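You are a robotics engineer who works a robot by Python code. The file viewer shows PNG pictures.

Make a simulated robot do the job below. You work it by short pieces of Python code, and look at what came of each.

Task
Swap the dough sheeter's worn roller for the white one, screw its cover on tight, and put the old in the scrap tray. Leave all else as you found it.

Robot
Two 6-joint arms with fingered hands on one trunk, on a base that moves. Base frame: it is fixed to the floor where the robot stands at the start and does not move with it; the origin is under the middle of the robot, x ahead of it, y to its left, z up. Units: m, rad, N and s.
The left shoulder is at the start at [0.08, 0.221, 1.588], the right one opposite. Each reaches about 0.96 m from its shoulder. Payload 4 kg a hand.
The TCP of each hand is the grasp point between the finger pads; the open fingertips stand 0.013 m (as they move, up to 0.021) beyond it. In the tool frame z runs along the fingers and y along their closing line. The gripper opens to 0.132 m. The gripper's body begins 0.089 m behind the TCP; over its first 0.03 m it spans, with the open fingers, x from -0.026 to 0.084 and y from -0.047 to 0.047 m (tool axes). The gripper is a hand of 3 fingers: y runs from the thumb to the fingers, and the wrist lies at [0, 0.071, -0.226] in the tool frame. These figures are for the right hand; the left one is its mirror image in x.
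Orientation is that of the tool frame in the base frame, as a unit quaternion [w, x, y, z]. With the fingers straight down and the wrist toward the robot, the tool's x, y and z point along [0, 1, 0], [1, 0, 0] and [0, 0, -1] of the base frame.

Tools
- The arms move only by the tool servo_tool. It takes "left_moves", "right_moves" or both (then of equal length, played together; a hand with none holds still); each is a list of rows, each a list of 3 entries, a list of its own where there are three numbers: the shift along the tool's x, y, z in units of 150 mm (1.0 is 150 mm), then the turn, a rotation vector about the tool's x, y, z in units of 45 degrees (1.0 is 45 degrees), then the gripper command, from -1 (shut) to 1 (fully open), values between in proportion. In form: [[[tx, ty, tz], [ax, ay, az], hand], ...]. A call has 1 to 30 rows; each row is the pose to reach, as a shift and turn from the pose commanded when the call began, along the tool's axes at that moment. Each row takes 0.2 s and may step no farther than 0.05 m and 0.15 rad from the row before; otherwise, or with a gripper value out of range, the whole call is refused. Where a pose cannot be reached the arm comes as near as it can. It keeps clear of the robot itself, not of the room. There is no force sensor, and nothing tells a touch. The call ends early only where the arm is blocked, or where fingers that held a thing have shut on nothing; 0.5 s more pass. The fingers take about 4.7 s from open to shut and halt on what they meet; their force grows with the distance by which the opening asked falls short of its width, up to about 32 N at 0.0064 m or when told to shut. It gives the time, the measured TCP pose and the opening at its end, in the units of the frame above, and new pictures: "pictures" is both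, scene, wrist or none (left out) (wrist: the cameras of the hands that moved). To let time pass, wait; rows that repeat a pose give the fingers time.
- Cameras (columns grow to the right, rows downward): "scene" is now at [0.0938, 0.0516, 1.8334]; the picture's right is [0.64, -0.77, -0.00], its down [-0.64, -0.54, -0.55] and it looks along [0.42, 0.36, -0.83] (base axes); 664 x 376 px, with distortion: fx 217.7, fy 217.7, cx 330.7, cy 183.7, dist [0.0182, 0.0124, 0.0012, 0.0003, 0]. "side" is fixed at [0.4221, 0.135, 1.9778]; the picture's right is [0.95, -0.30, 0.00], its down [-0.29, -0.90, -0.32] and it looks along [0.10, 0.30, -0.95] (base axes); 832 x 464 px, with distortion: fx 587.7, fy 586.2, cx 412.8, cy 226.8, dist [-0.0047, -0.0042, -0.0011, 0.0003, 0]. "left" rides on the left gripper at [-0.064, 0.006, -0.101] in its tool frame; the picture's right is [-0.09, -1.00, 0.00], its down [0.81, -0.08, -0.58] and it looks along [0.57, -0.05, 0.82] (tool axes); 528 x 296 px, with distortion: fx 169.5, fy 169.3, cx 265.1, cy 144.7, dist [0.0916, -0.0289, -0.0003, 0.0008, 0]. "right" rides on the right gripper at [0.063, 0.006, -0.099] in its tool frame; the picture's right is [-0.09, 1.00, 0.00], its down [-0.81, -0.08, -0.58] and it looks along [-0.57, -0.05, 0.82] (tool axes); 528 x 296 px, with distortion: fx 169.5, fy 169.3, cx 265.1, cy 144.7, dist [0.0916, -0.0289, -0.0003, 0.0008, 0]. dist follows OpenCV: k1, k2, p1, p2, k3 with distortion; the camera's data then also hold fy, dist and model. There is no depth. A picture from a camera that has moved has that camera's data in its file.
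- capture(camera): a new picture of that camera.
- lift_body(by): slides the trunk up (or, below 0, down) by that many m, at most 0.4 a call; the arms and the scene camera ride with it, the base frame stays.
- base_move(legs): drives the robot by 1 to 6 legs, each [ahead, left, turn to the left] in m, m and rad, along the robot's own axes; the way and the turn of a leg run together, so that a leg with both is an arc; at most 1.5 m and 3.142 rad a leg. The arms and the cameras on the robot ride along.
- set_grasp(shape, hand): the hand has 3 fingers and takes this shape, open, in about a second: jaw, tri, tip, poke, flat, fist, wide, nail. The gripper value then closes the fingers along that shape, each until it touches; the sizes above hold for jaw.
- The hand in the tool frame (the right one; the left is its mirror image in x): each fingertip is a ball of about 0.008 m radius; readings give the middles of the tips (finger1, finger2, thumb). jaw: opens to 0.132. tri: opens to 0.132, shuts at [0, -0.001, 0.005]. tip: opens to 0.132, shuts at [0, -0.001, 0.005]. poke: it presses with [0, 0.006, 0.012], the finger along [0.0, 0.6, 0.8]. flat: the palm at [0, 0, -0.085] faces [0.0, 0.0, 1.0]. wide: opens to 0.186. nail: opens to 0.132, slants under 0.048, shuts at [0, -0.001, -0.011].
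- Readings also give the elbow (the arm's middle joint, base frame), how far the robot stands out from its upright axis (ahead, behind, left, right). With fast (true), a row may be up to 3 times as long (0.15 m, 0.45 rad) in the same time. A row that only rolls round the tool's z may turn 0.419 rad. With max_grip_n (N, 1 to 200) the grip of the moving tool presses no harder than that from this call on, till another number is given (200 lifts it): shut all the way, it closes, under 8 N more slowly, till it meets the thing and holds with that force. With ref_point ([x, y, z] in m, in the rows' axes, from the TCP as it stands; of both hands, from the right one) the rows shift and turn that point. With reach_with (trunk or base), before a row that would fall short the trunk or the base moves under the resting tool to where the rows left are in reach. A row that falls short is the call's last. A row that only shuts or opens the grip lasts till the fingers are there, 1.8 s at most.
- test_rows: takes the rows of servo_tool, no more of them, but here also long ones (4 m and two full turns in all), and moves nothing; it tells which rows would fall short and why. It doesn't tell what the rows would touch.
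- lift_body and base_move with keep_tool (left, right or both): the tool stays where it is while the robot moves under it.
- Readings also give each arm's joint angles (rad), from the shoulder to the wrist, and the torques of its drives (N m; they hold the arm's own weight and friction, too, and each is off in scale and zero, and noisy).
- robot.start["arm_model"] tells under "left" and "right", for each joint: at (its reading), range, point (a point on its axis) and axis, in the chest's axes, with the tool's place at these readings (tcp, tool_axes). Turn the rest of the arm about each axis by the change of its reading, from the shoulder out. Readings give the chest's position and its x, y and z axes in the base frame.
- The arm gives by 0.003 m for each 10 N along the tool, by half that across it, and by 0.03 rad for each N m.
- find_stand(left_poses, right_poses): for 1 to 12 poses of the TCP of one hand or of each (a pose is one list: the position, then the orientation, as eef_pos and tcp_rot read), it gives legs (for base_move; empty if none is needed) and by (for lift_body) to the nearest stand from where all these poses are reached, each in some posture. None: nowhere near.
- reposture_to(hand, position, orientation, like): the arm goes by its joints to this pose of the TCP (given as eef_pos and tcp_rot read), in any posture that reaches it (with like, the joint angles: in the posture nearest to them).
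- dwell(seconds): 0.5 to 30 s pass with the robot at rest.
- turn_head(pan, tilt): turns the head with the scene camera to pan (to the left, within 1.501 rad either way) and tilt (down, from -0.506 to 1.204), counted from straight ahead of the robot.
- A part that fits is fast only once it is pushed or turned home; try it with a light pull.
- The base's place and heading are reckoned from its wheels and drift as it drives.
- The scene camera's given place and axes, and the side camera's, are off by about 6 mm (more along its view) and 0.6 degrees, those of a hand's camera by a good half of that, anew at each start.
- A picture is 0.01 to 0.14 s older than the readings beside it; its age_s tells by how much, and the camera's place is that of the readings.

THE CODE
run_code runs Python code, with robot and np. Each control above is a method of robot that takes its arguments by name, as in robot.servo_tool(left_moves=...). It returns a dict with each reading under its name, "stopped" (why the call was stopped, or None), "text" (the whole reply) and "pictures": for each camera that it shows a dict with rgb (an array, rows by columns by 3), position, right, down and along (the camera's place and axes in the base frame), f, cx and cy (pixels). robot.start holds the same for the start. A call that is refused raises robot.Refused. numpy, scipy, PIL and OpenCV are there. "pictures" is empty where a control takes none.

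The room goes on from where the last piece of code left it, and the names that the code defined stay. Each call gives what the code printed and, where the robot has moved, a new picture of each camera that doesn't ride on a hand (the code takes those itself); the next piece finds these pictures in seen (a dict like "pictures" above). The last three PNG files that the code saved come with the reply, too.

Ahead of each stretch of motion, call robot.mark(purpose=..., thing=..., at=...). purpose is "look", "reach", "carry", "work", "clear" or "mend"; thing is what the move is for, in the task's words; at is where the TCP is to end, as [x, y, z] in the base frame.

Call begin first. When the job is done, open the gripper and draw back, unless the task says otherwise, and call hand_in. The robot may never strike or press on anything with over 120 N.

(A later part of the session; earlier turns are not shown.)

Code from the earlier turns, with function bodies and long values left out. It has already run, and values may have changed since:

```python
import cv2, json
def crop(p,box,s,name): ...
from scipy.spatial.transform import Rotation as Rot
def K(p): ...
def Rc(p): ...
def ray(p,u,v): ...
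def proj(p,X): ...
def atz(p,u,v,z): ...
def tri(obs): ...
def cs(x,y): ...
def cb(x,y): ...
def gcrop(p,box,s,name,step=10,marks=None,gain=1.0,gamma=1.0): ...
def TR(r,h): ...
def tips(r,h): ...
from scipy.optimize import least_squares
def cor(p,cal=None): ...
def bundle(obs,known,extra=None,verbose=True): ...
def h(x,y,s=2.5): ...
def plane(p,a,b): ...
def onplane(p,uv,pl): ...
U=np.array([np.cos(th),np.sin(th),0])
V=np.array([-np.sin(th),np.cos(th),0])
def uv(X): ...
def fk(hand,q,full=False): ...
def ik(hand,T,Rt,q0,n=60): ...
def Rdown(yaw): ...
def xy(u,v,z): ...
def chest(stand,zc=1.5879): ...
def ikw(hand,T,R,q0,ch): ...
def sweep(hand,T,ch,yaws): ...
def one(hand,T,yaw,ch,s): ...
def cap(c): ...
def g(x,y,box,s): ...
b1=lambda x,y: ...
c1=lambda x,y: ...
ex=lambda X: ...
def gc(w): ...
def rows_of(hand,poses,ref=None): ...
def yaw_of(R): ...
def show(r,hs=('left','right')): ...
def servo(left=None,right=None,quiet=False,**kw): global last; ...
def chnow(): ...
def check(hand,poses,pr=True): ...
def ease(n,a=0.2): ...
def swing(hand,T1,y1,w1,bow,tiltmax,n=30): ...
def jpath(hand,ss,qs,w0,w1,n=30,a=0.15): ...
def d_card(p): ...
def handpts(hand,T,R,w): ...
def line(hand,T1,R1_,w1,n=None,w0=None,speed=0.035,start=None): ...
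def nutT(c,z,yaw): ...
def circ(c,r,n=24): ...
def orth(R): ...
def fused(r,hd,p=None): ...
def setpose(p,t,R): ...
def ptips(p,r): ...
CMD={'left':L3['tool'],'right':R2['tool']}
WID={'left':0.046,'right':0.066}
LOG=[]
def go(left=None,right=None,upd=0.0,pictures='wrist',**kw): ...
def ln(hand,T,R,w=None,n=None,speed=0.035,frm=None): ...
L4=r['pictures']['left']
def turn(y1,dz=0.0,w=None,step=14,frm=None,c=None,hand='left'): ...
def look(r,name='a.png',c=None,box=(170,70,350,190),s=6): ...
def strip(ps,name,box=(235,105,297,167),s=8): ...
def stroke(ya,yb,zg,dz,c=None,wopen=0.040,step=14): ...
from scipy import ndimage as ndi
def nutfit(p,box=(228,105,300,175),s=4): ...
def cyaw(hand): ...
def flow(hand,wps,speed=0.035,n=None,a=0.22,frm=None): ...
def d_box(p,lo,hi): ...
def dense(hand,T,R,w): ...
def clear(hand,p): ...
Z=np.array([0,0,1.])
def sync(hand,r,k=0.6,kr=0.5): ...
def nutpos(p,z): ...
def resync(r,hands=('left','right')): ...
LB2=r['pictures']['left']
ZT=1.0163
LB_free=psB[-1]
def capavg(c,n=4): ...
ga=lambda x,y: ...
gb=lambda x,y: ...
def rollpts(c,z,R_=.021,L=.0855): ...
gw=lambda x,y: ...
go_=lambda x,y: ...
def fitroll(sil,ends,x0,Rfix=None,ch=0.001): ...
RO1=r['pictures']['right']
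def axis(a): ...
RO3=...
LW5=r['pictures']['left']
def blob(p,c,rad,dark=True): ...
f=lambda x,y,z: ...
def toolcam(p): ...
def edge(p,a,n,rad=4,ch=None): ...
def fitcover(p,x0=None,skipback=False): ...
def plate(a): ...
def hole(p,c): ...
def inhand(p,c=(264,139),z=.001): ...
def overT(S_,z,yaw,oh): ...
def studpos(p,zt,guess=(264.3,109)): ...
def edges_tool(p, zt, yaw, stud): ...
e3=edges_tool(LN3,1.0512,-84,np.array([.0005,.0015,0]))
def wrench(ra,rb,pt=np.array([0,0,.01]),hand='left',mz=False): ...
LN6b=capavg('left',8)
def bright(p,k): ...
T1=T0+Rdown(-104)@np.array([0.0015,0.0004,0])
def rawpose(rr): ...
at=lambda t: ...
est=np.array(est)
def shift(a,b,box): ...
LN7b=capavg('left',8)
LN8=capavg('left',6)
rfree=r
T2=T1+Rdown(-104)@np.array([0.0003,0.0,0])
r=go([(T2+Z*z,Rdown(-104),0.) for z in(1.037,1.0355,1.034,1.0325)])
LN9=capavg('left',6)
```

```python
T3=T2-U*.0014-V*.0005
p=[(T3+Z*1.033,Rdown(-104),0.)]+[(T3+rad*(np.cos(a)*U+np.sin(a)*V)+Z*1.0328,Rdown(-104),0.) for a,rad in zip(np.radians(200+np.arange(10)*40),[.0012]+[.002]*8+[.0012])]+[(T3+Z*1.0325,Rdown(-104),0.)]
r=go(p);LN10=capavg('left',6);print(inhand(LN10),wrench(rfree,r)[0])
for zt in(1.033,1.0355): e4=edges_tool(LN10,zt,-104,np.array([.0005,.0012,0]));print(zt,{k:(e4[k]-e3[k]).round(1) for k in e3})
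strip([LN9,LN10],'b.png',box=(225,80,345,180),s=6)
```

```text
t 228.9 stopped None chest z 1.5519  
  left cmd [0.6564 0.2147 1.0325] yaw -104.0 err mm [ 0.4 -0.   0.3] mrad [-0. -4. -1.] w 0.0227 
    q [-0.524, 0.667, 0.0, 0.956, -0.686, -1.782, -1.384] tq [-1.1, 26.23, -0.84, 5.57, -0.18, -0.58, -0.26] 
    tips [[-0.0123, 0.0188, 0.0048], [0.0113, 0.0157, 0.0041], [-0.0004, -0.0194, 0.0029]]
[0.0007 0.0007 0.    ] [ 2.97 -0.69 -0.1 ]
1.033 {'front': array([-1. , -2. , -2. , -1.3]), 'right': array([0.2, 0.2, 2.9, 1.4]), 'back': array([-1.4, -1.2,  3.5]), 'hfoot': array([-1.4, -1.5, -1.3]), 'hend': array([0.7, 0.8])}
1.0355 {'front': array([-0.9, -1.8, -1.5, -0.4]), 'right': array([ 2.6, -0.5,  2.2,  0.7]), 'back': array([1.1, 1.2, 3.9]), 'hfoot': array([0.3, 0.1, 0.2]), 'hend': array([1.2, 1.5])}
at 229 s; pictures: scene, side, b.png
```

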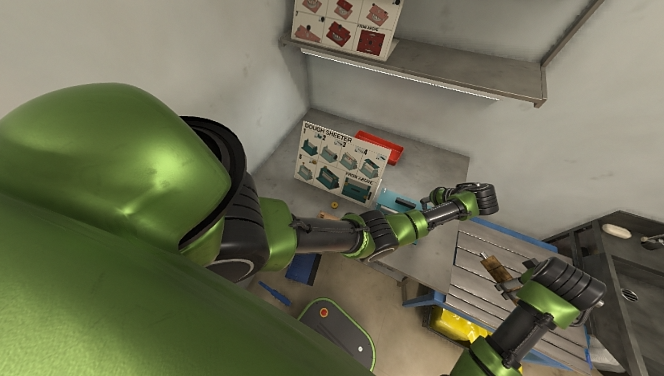

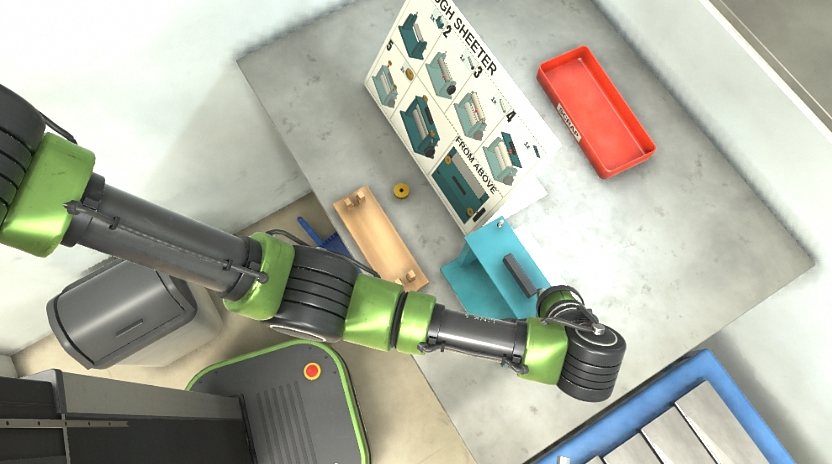

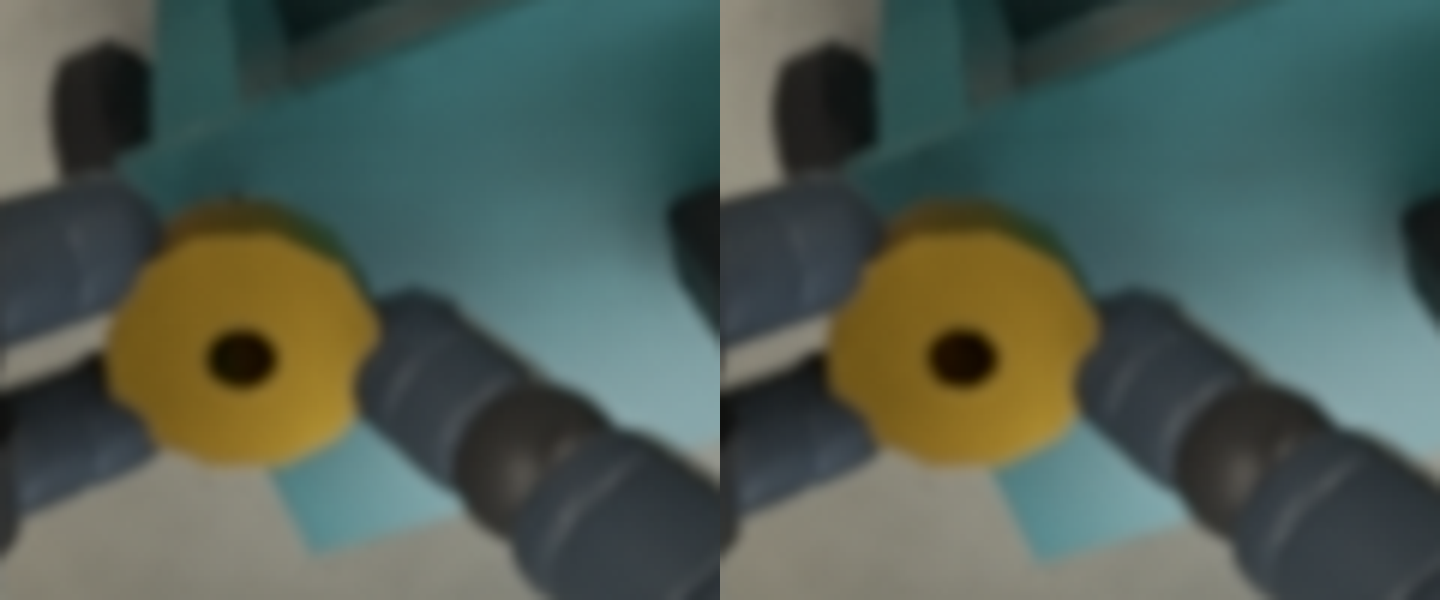

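```python
T4=T3+U*.0009
r=go([(T4+Z*z,Rdown(-104),0.) for z in(1.031,1.029,1.027)]);e=fused(r,'left')[0]-CMD['left'][0];print(wrench(rfree,r)[0])
if e[2]<.003:
    r=go([(T4+Z*z,Rdown(-104),0.) for z in(1.025,1.0225,1.0205,1.0192)]);print(wrench(rfree,r)[0])
LN11=capavg('left',3);strip([LB_free,LN10,LN11],'b.png')
```

```text
t 229.9 stopped None chest z 1.5519  
  left cmd [0.6573 0.2149 1.027 ] yaw -104.0 err mm [-0.3  0.6  0.9] mrad [-0. -2. -0.] w 0.0227 
    q [-0.522, 0.672, 0.0, 0.929, -0.684, -1.768, -1.372] tq [-1.38, 25.99, -1.01, 5.58, -0.24, -0.42, 0.02] 
    tips [[-0.0123, 0.0188, 0.0048], [0.0113, 0.0157, 0.0041], [-0.0004, -0.0194, 0.0029]]
[ 1.6  -0.52 -1.04]
t 231.1 stopped None chest z 1.5519  
  left cmd [0.6573 0.2149 1.0192] yaw -104.0 err mm [1.  0.6 0.2] mrad [-1. -2. -2.] w 0.0227 
    q [-0.522, 0.677, 0.0, 0.899, -0.679, -1.747, -1.356] tq [-0.99, 24.31, -1.16, 5.77, -0.12, -0.68, -0.29] 
    tips [[-0.0116, 0.0173, 0.0049], [0.0113, 0.0157, 0.0041], [0.0002, -0.0201, 0.004]]
[ 3.42 -0.57 -0.79]
at 231 s; pictures: scene, side, b.png
```

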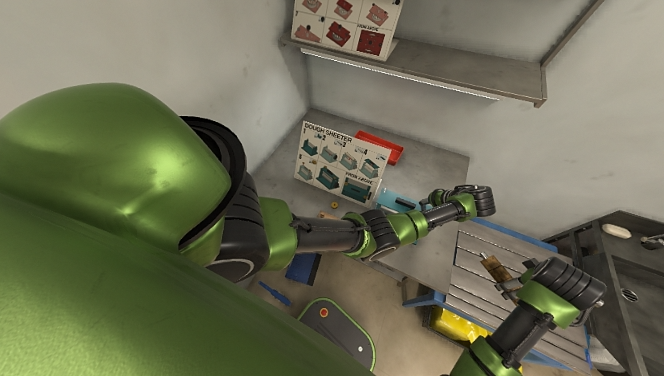

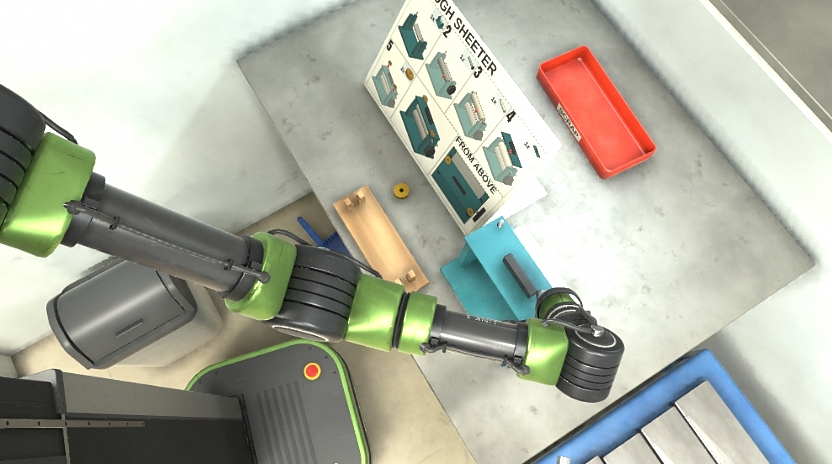

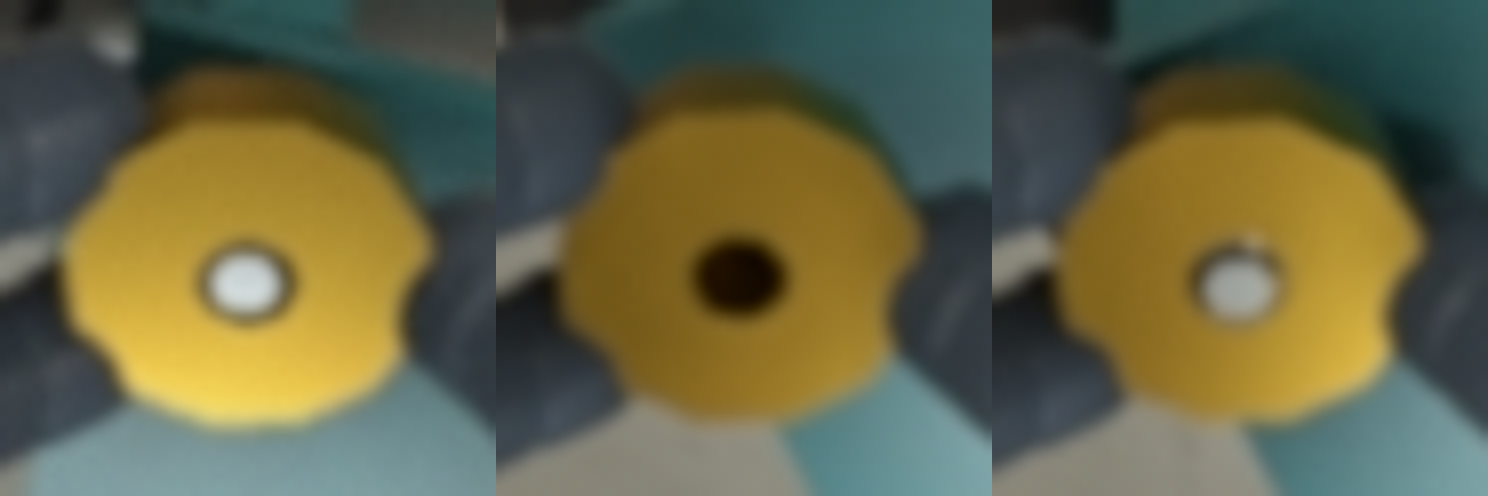

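```python
def nutfit(p,box=(228,105,300,175),s=4):
    a=cv2.resize(p['rgb'][box[1]:box[3],box[0]:box[2]],None,fx=s,fy=s,interpolation=cv2.INTER_CUBIC).astype(float)
    y=(a[...,0]-a[...,2]>55);ref=np.percentile(a[...,0][y],35)
    m=y&(a[...,0]>.72*ref)&(a[...,1]>.7*a[...,0]);lab,n=ndi.label(ndi.binary_opening(m,iterations=4));m=lab==(1+np.argmax(ndi.sum(m,lab,range(1,n+1))))
    hull=cv2.convexHull(np.argwhere(m)[:,::-1].astype(np.int32));H=np.zeros(m.shape,np.uint8);cv2.fillConvexPoly(H,hull,1)
    cy,cx=ndi.center_of_mass(H);Y,X_=np.indices(H.shape);inner=(Y-cy-3*s)**2+(X_-cx)**2<(8*s)**2
    b=a[...,2]-.5*np.abs(a[...,0]-a[...,2]);w=np.clip(b-0.8*b[inner].max(),0,None)*inner;sy,sx=ndi.center_of_mass(w)
    f=lambda x,y:np.array([box[0]+(x+.5)/s-.5,box[1]+(y+.5)/s-.5])
    return f(cx,cy),f(sx,sy)
for n,p in(('LB2',LB2),('L4',L4),('LB_free',LB_free),('LN11',LN11)): c,s_=nutfit(p);print(n,c,s_-c)
OFF=np.array([0.0003,0.0006,0]);NBc=np.array([0.6580,0.2145,ZT])
r=go(turn(-194,dz=-0.002,step=10,c=NBc));qs=[LN11,r['pictures']['left']];c,s_=nutfit(qs[-1]);print(c,s_-c);strip([LB2]+qs,'b.png')
```

```text
LB2 [264.7548 136.9252] [0.2094 5.0118]
L4 [265.2104 137.7051] [0.3857 5.4391]
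LB_free [265.2981 138.721 ] [-0.1813  1.4392]
LN11 [265.6362 138.1526] [-0.0519  2.4613]
t 233.9 stopped None chest z 1.553  
  left cmd [0.6587 0.2146 1.0172] yaw 166.0 err mm [-2.1 -1.9  1.8] mrad [ 1.  0. -4.] w 0.022 
    q [-0.431, 0.396, 0.0, 1.356, -0.136, -1.065, -2.934] tq [2.34, 18.12, -1.05, 5.73, -0.7, -0.1, -0.41] 
    tips [[-0.0116, 0.0173, 0.0049], [0.0113, 0.0157, 0.0041], [0.0002, -0.0201, 0.004]]
[265.656  138.8206] [-0.0463  2.0865]
at 234 s; pictures: scene, side, b.png
```

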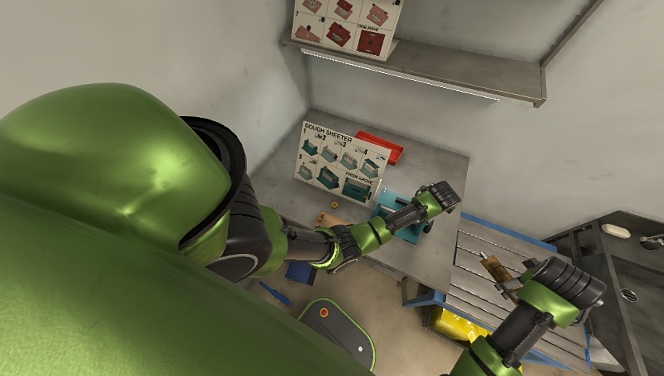

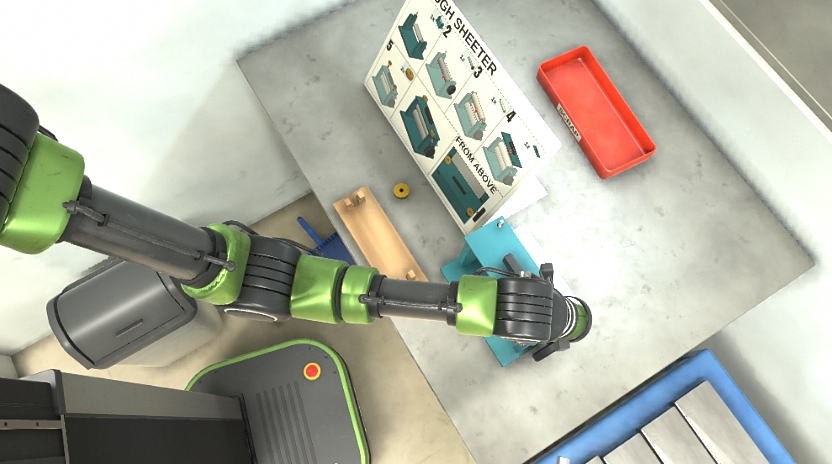

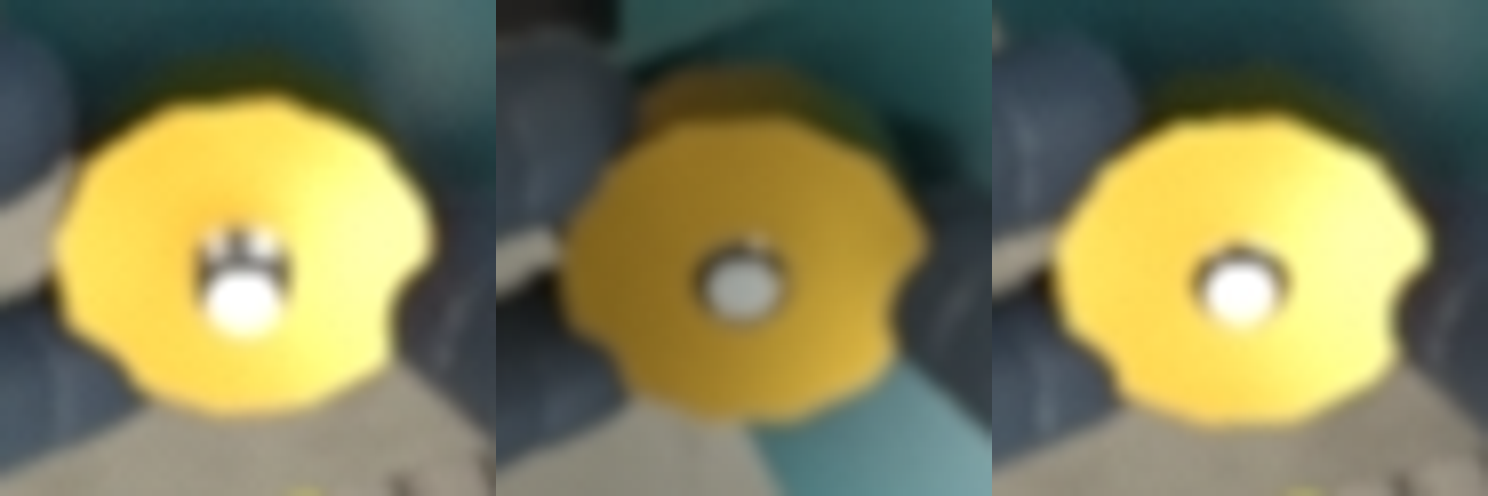

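```python
OFF=np.array([0.0,0.0007,0]);NBc=np.array([0.6575,0.2147,ZT]);mB=1
for k in range(2):
    r=go(stroke(-66,-194,1.0195-0.00044*mB,-0.0013,c=NBc,step=17));mB+=1;qs.append(r['pictures']['left']);c,s_=nutfit(qs[-1]);print('STROKE',mB,c,s_-c)
    if r['stopped'] or not 0.02<r['left_grip_width']<0.029: break
strip(qs[-3:],'b.png')
```

```text
t 240.3 stopped None chest z 1.5532  
  left cmd [0.6582 0.2145 1.0178] yaw 166.0 err mm [ 0.1 -1.2  1.4] mrad [ 2. -2. -2.] w 0.0233 
    q [-0.429, 0.393, 0.0, 1.36, -0.136, -1.063, -2.936] tq [2.31, 20.52, -0.92, 7.8, -0.76, -0.14, -0.4] 
    tips [[-0.0119, 0.0189, 0.0036], [0.0126, 0.017, 0.0053], [0.0007, -0.0185, 0.0025]]
STROKE 2 [264.2534 139.9266] [0.2331 2.4124]
t 247.2 stopped None chest z 1.5536  
  left cmd [0.6582 0.2145 1.0173] yaw 166.0 err mm [ 0.1 -1.2  0.5] mrad [ 4. -5. -4.] w 0.0244 
    q [-0.433, 0.394, 0.0, 1.356, -0.14, -1.059, -2.934] tq [3.04, 21.41, -1.15, 6.89, -1.01, -0.13, -0.55] 
    tips [[-0.0119, 0.0189, 0.0036], [0.0126, 0.017, 0.0053], [0.0007, -0.0185, 0.0025]]
STROKE 3 [264.2289 139.3002] [0.2736 2.813 ]
at 247 s; pictures: scene, side, b.png
```

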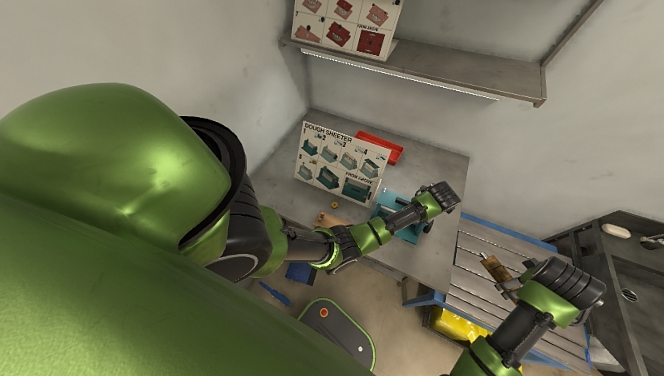

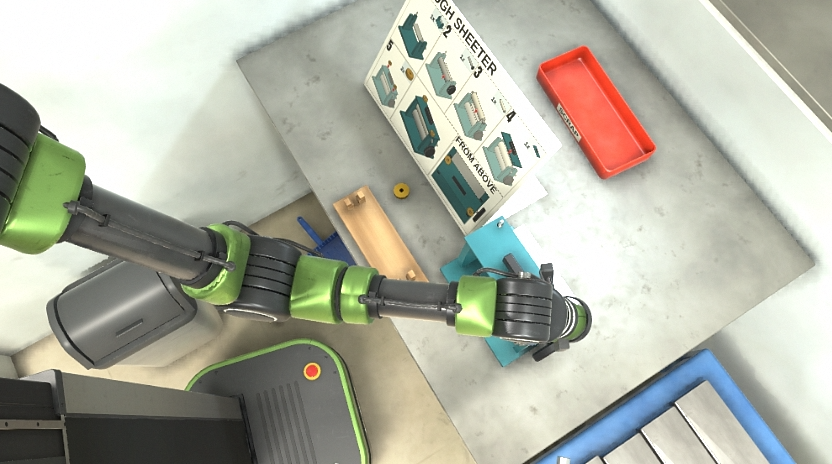

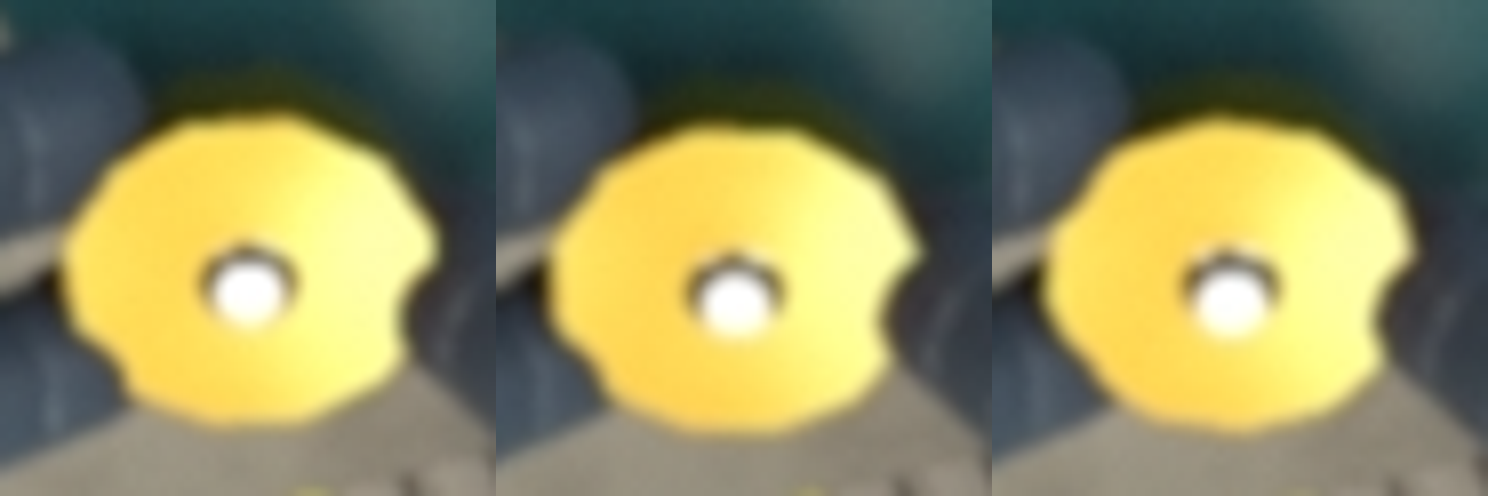

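```python
NBc=np.array([0.6571,0.2140,ZT])
for k in range(5):
    r=go(stroke(-66,-194,max(1.0168,1.0198-0.00044*mB),-0.0005,c=NBc,step=18));mB+=1;qs.append(r['pictures']['left']);c,s_=nutfit(qs[-1]);print('STROKE',mB,c,s_-c)
    t,Rm=fused(r,'left')
    if r['stopped'] or not 0.02<r['left_grip_width']<0.029 or abs(Rot.from_matrix(Rm@CMD['left'][1].T).as_rotvec()[2])>.015 or np.linalg.norm(t-CMD['left'][0])>.004: break
strip([LB2]+qs[-2:],'b.png');R14=cap('right');strip([RO3,R14],'a.png',box=(210,40,340,260),s=4)
```

```text
t 253.9 stopped None chest z 1.5531  
  left cmd [0.6578 0.2138 1.018 ] yaw 166.0 err mm [ 0.2  0.1 -1. ] mrad [ 3.  4. -1.] w 0.0247 
    q [-0.431, 0.394, 0.0, 1.356, -0.138, -1.063, -2.932] tq [1.92, 22.4, -0.94, 8.45, -0.62, -0.04, -0.35] 
    tips [[-0.012, 0.0186, 0.0039], [0.012, 0.0163, 0.0031], [0.0007, -0.0185, 0.0025]]
STROKE 4 [264.6747 140.2094] [0.0419 3.1111]
t 260.3 stopped None chest z 1.553  
  left cmd [0.6578 0.2138 1.0175] yaw 166.0 err mm [1.8 0.7 0. ] mrad [-2. -0.  2.] w 0.0241 
    q [-0.428, 0.394, 0.0, 1.354, -0.136, -1.059, -2.932] tq [-0.48, 21.38, -0.97, 7.8, 0.01, -0.03, 0.07] 
    tips [[-0.0119, 0.019, 0.0051], [0.0125, 0.0201, 0.0049], [0.0007, -0.0185, 0.0025]]
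STROKE 5 [262.9386 142.1177] [0.2759 3.3017]
t 267.0 stopped None chest z 1.5531  
  left cmd [0.6578 0.2138 1.0171] yaw 166.0 err mm [ 0.1 -2.  -1.1] mrad [ 3. -3.  2.] w 0.0239 
    q [-0.435, 0.393, 0.0, 1.356, -0.143, -1.059, -2.925] tq [3.05, 24.83, -0.55, 9.18, -1.06, 0.28, -0.56] 
    tips [[-0.0119, 0.019, 0.0051], [0.0121, 0.0164, 0.0041], [0.0, -0.0193, 0.0024]]
STROKE 6 [265.627  137.7989] [0.1821 3.9823]
t 273.7 stopped None chest z 1.5539  
  left cmd [0.6578 0.2138 1.0167] yaw 166.0 err mm [-0.3 -0.4 -0.8] mrad [ 4. -4. -5.] w 0.024 
    q [-0.433, 0.391, 0.0, 1.354, -0.14, -1.054, -2.934] tq [1.74, 24.7, -1.11, 9.26, -0.6, 0.49, -0.24] 
    tips [[-0.0122, 0.0188, 0.0048], [0.0121, 0.0164, 0.0041], [0.0, -0.0193, 0.0024]]
STROKE 7 [265.1501 139.8791] [0.2581 4.2565]
t 280.3 stopped None chest z 1.5539  
  left cmd [0.6578 0.2138 1.0163] yaw 166.0 err mm [ 0.7 -0.8  0.1] mrad [ 2. -0.  1.] w 0.0227 
    q [-0.433, 0.394, 0.0, 1.351, -0.143, -1.058, -2.927] tq [1.23, 24.86, -1.08, 8.42, -0.51, 0.18, -0.22] 
    tips [[-0.0118, 0.0184, 0.0045], [0.0122, 0.0165, 0.0048], [-0.0002, -0.0189, 0.0031]]
STROKE 8 [264.2744 139.8474] [0.2258 4.4469]
at 280 s; pictures: scene, side, b.png, a.png
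```

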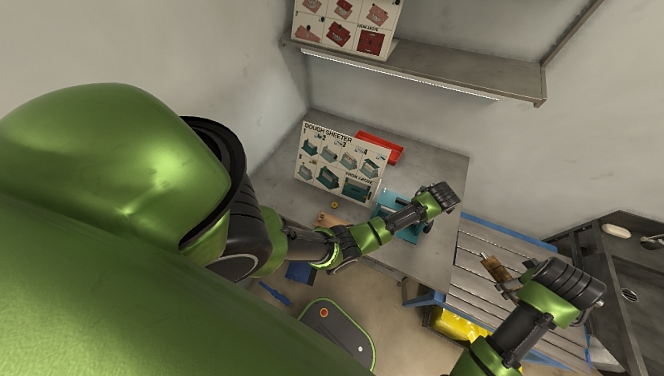

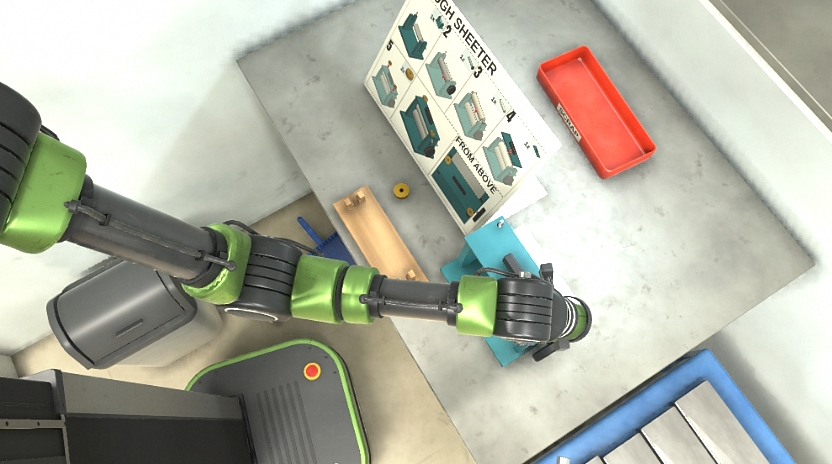

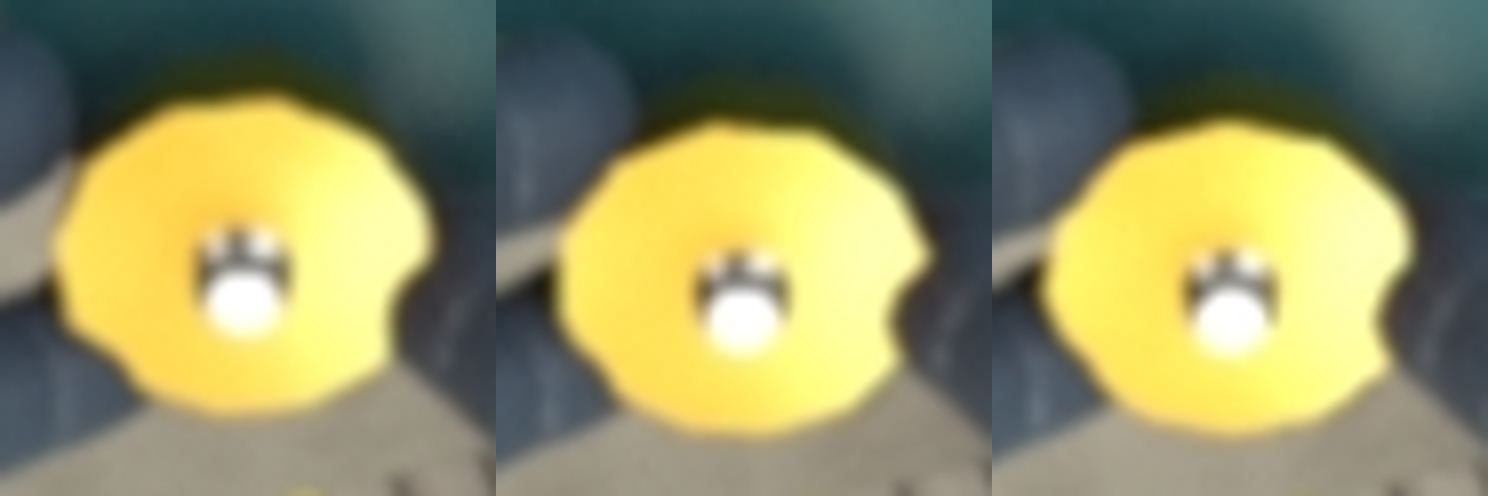

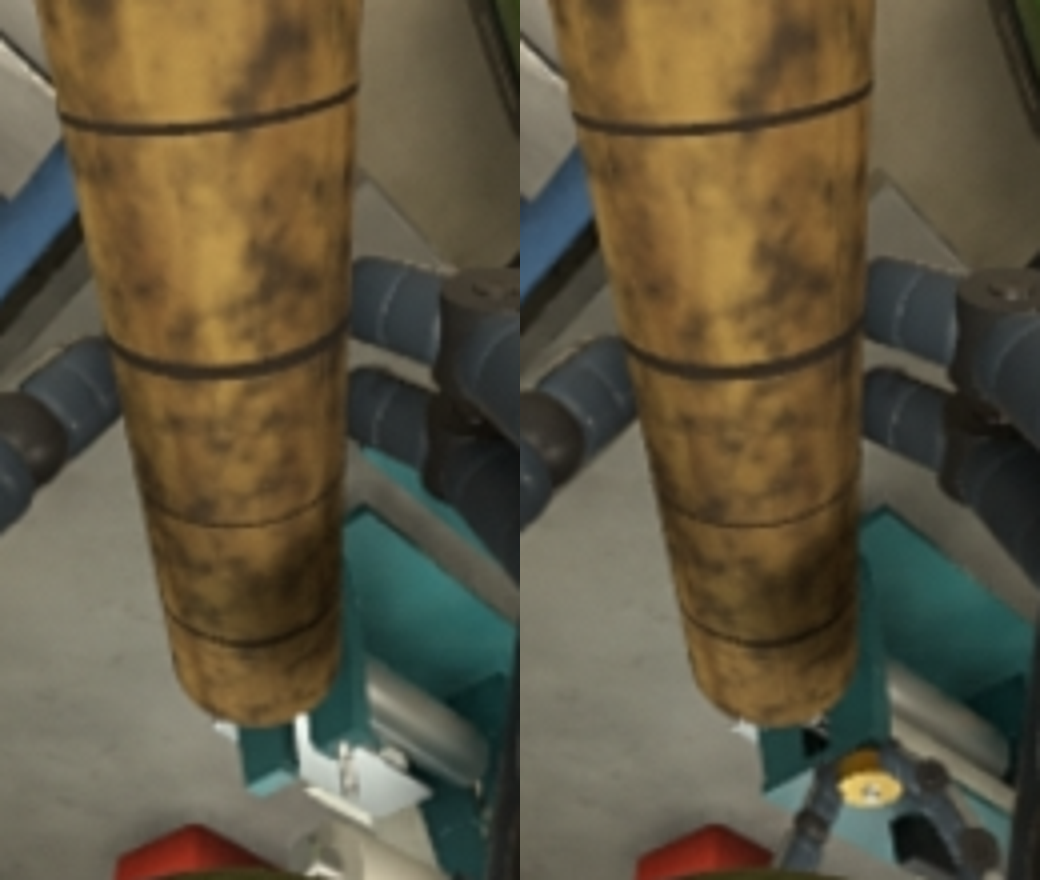

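```python
def phase(p):
    q=toolcam(p);c=atz(q,*(nutfit(p)[0]+[0,.9]),0.);an=np.radians(np.arange(0,360,2.));rs=np.arange(.0125,.0185,.0001)
    P_=c+np.stack([np.outer(np.cos(an),rs),np.outer(np.sin(an),rs),np.zeros((len(an),len(rs)))],2);px=proj(q,P_.reshape(-1,3))
    img=p['rgb'].astype(float);v=ndi.map_coordinates(img[...,0]-.5*img[...,2],[px[:,1],px[:,0]],order=3).reshape(len(an),-1)
    rr=rs[np.argmin(ndi.gaussian_filter1d(v,3,axis=1,order=1,mode='nearest'),1)];d=np.degrees(an);ok=~(((d>48)&(d<75))|((d>105)&(d<135))|((d>262)&(d<300)))
    A=np.stack([np.ones_like(an)]+[f(k*an) for k in(1,2,12) for f in(np.cos,np.sin)],1)
    x=least_squares(lambda x:(A[ok]@x-rr[ok]*1e3),np.r_[16,np.zeros(6)],loss='soft_l1',f_scale=.1).x;return round(np.degrees(np.arctan2(x[6],x[5]))/12%30,1),round(np.hypot(x[5],x[6]),2)
print('tight ref',phase(LB2),[phase(a) for a in qs])
def step_report(r):
    p=r['pictures']['left'];qs.append(p);c,s_=nutfit(p);t,Rm=fused(r,'left');ye=Rot.from_matrix(Rm@CMD['left'][1].T).as_rotvec()[2];ph=phase(p);print('   >> yaw',round(cyaw('left')),'phase',ph,'stud',(s_-c)[1].round(2),'yaw err',round(ye*1e3));return ph[0],ye
def finish(ya,yb,zg,c,dy=32):
    T,R,w=(*CMD['left'],WID['left']);p=[(T,R,.040)];p+=turn(ya,dz=zg-T[2],step=21,frm=p[-1],c=c);p+=[(p[-1][0],p[-1][1],0.0)]
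    ph0,_=step_report(go(p));y=ya
    while y>yb:
        y=max(yb,y-dy);r=go(turn(y,dz=-.0001,step=11));ph,ye=step_report(r)
        if abs((ph-ph0+15)%30-15)>4 or ye>.012 or r['stopped']: return True
    return False
print(finish(-66,-194,1.0168,NBc,dy=43));strip(qs[-3:],'b.png')
```

```text
tight ref (np.float64(3.1), np.float64(0.15)) [(np.float64(7.4), np.float64(0.14)), (np.float64(5.8), np.float64(0.18)), (np.float64(12.4), np.float64(0.12)), (np.float64(21.5), np.float64(0.21)), (np.float64(1.3), np.float64(0.18)), (np.float64(10.0), np.float64(0.15)), (np.float64(11.5), np.float64(0.19)), (np.float64(16.3), np.float64(0.16)), (np.float64(24.5), np.float64(0.2))]
t 284.9 stopped None chest z 1.5535  
  left cmd [0.6568 0.2146 1.0168] yaw -66.0 err mm [ 1.   1.  -0.4] mrad [-1. -1. -2.] w 0.0241 
    q [-0.482, 0.897, 0.0, 0.476, -0.44, -1.916, -0.705] tq [-1.47, 32.36, -0.77, 6.81, -0.12, -0.2, 0.06] 
    tips [[-0.0122, 0.0173, 0.0037], [0.0122, 0.0165, 0.0048], [-0.0005, -0.0206, 0.0033]]
   >> yaw -66 phase (np.float64(2.2), np.float64(0.18)) stud 4.96 yaw err -2
t 287.5 stopped None chest z 1.5533  
  left cmd [0.6573 0.2147 1.0167] yaw -109.0 err mm [0.9 0.4 0. ] mrad [-2. -1.  2.] w 0.0241 
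    q [-0.525, 0.651, 0.0, 0.937, -0.689, -1.705, -1.426] tq [-0.89, 27.83, -1.32, 7.45, -0.65, -0.69, -0.3] 
    tips [[-0.0116, 0.0166, 0.0052], [0.0116, 0.0169, 0.0038], [-0.0003, -0.0199, 0.003]]
   >> yaw -109 phase (np.float64(2.4), np.float64(0.14)) stud -1.74 yaw err 2
t 289.3 stopped None chest z 1.5528  
  left cmd [0.6577 0.2143 1.0166] yaw -152.0 err mm [-0.6 -0.4  0.2] mrad [ 0.  0. -4.] w 0.0241 
    q [-0.51, 0.476, 0.0, 1.225, -0.592, -1.318, -2.108] tq [0.45, 25.8, -0.84, 7.82, -0.81, -0.15, -0.24] 
    tips [[-0.0116, 0.0166, 0.0052], [0.0119, 0.0155, 0.0042], [-0.0003, -0.0199, 0.003]]
   >> yaw -152 phase (np.float64(1.9), np.float64(0.15)) stud 3.09 yaw err -4
t 290.9 stopped None chest z 1.5535  
  left cmd [0.6578 0.2138 1.0165] yaw 166.0 err mm [-0.4  0.4 -0.2] mrad [ 2. -0. -1.] w 0.024 
    q [-0.433, 0.393, 0.0, 1.356, -0.141, -1.058, -2.929] tq [0.99, 24.75, -0.99, 8.37, -0.47, 0.28, -0.15] 
    tips [[-0.0116, 0.0166, 0.0052], [0.0119, 0.0155, 0.0042], [-0.0003, -0.0199, 0.003]]
   >> yaw -194 phase (np.float64(2.0), np.float64(0.22)) stud 4.97 yaw err -1
False
at 291 s; pictures: scene, side, b.png
```

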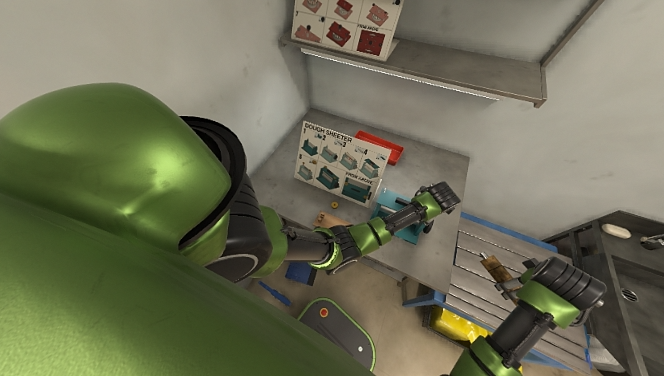

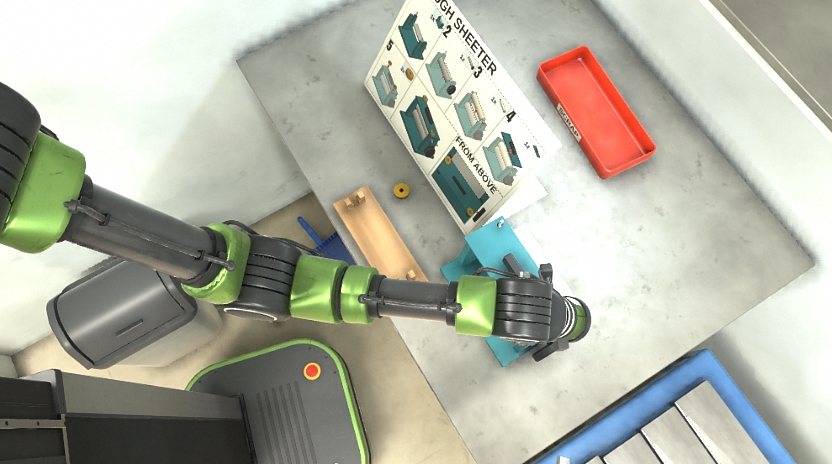

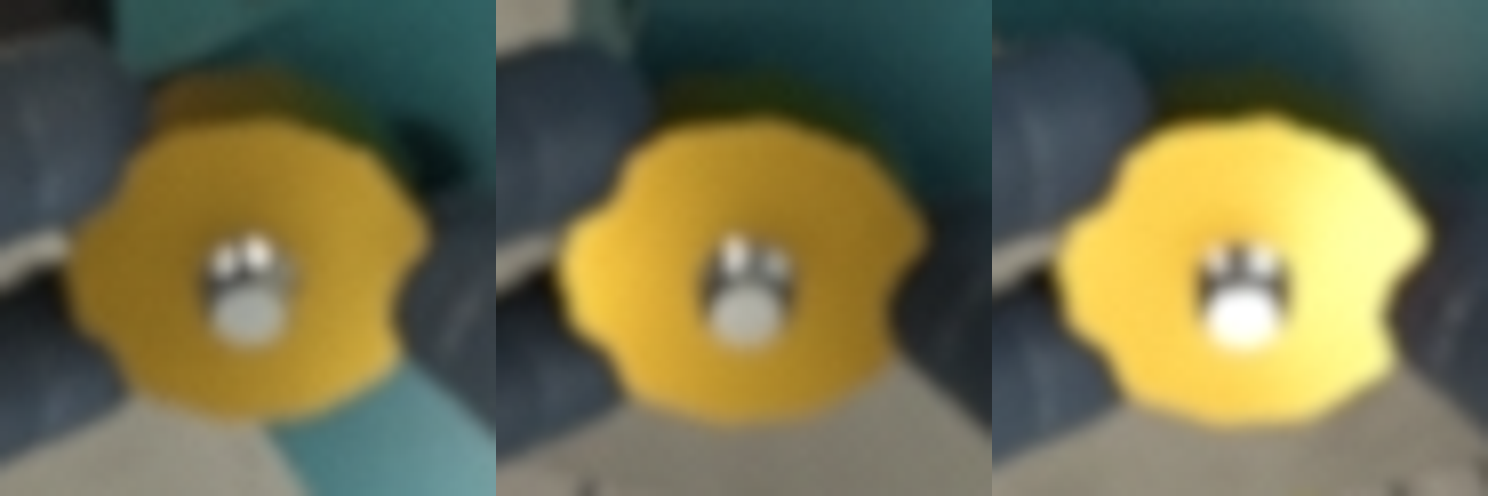

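```python
print(finish(-66,-194,1.0168,NBc,dy=22));strip(qs[-3:],'b.png')
```

```text
t 295.4 stopped None chest z 1.5534  
  left cmd [0.6568 0.2146 1.0168] yaw -66.0 err mm [-0.3  0.3  1. ] mrad [-2. -4. -1.] w 0.024 
    q [-0.482, 0.887, 0.0, 0.499, -0.44, -1.927, -0.709] tq [-0.29, 31.45, -1.06, 7.14, -0.5, -0.22, 0.4] 
    tips [[-0.0116, 0.0166, 0.0052], [0.0123, 0.0176, 0.0055], [-0.0003, -0.0199, 0.003]]
   >> yaw -66 phase (np.float64(11.9), np.float64(0.16)) stud 5.28 yaw err -1
t 296.7 stopped None chest z 1.5531  
  left cmd [0.6571 0.2147 1.0167] yaw -88.0 err mm [-0.2  0.3  1. ] mrad [-6. -2.  4.] w 0.024 
    q [-0.51, 0.754, 0.0, 0.752, -0.606, -1.854, -1.087] tq [-1.1, 30.68, -1.4, 7.48, -0.29, -0.28, -0.07] 
    tips [[-0.0123, 0.0161, 0.0042], [0.0123, 0.0176, 0.0055], [-0.0003, -0.0199, 0.003]]
   >> yaw -88 phase (np.float64(8.9), np.float64(0.15)) stud 5.37 yaw err 4
t 297.8 stopped None chest z 1.5531  
  left cmd [0.6573 0.2147 1.0166] yaw -110.0 err mm [-0.9  0.4  1.7] mrad [-4.  1.  8.] w 0.024 
    q [-0.524, 0.644, 0.0, 0.946, -0.686, -1.698, -1.44] tq [-1.11, 28.83, -1.09, 7.68, -0.77, 0.02, -0.16] 
    tips [[-0.0122, 0.0178, 0.0046], [0.0123, 0.0176, 0.0055], [-0.0003, -0.0199, 0.003]]
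   >> yaw -110 phase (np.float64(5.4), np.float64(0.16)) stud 2.96 yaw err 8
True
at 298 s; pictures: scene, side, b.png
```

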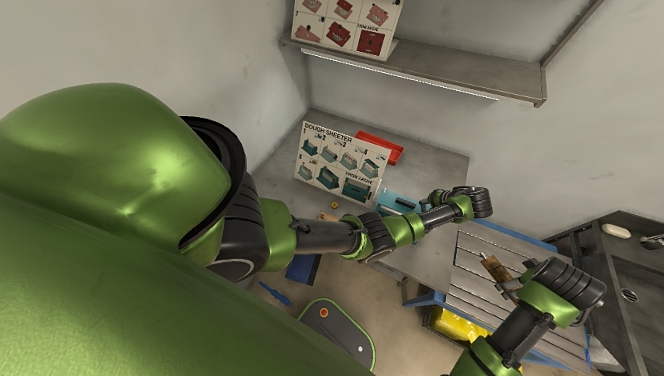

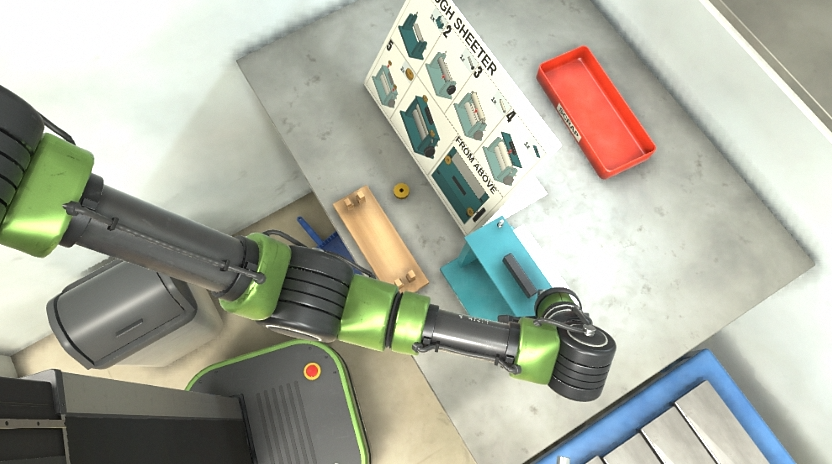

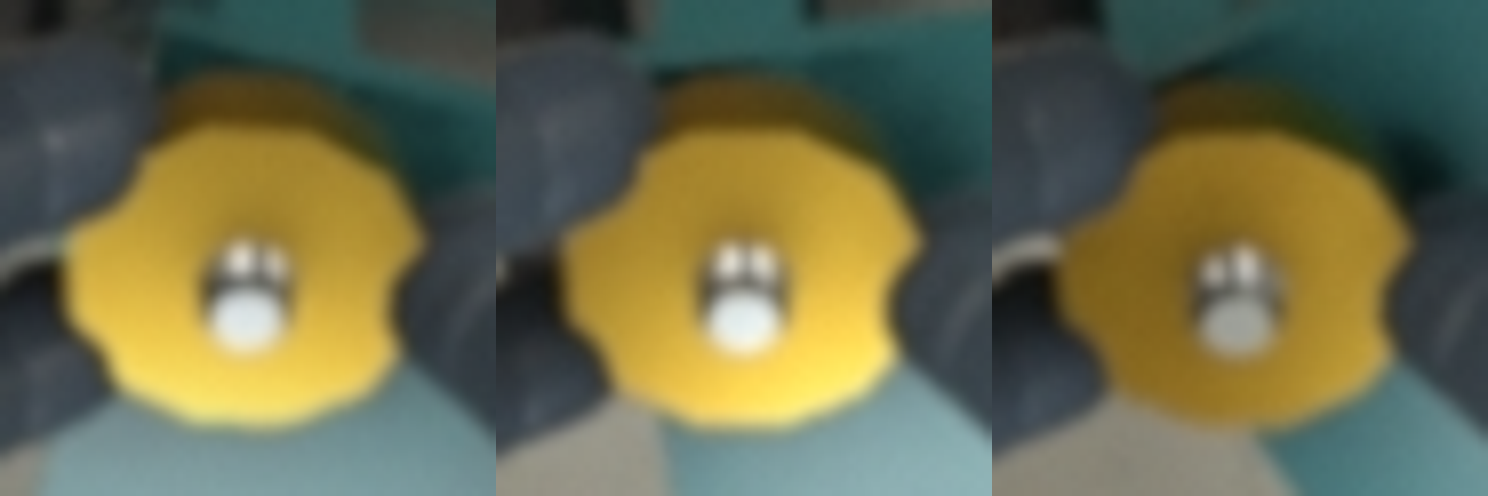

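```python
def tighten(ymin,dy=13,nmax=5,dz=(-.0005,)):
    ph0=phase(qs[-1])[0]
    for k in range(nmax):
        y=cyaw('left')-dy
        if y<ymin: return False
        r=go(turn(y,dz=dz[k] if k<len(dz) else 0,step=6));ph,ye=step_report(r);slip=-((ph-ph0+22)%30-22);ph0=ph;print('   >> slip',round(slip,1),'of',dy)
        if slip>.7*dy or r['stopped'] or r['left_grip_width']<.019: return True
    return False
print(tighten(-195));strip(qs[-3:],'b.png')
```

```text
t 299.5 stopped None chest z 1.5527  
  left cmd [0.6575 0.2146 1.0161] yaw -123.0 err mm [-0.2  1.6  0.8] mrad [-0. -4. 10.] w 0.024 
    q [-0.527, 0.586, 0.0, 1.044, -0.7, -1.587, -1.634] tq [-0.53, 27.73, -0.98, 6.9, -0.64, 0.47, 0.01] 
    tips [[-0.0122, 0.0178, 0.0046], [0.0123, 0.0176, 0.0055], [-0.0003, -0.0199, 0.003]]
   >> yaw -123 phase (np.float64(4.6), np.float64(0.12)) stud 1.62 yaw err 10
   >> slip 0.8 of 13
t 300.8 stopped None chest z 1.5525  
  left cmd [0.6576 0.2145 1.0161] yaw -136.0 err mm [ 1.1 -1.1  1.8] mrad [-2.  1.  2.] w 0.024 
    q [-0.522, 0.539, 0.0, 1.126, -0.67, -1.463, -1.841] tq [1.17, 24.76, -1.3, 7.12, -0.69, -0.1, -0.04] 
    tips [[-0.0125, 0.0173, 0.0054], [0.0124, 0.0166, 0.005], [-0.0003, -0.0199, 0.003]]
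   >> yaw -136 phase (np.float64(26.3), np.float64(0.17)) stud -1.5 yaw err 2
   >> slip 8.3 of 13
t 302.0 stopped None chest z 1.5518  
  left cmd [0.6577 0.2144 1.0161] yaw -149.0 err mm [ 2.1 -1.9  0.9] mrad [-0.  2. 11.] w 0.024 
    q [-0.513, 0.496, 0.0, 1.196, -0.613, -1.351, -2.044] tq [3.63, 20.66, -0.97, 6.33, -1.3, -0.56, -1.08] 
    tips [[-0.0119, 0.0194, 0.0055], [0.0117, 0.0136, 0.0031], [-0.0003, -0.0199, 0.003]]
   >> yaw -149 phase (np.float64(14.9), np.float64(0.14)) stud -1.52 yaw err 11
   >> slip 11.4 of 13
True
at 302 s; pictures: scene, side, b.png
```

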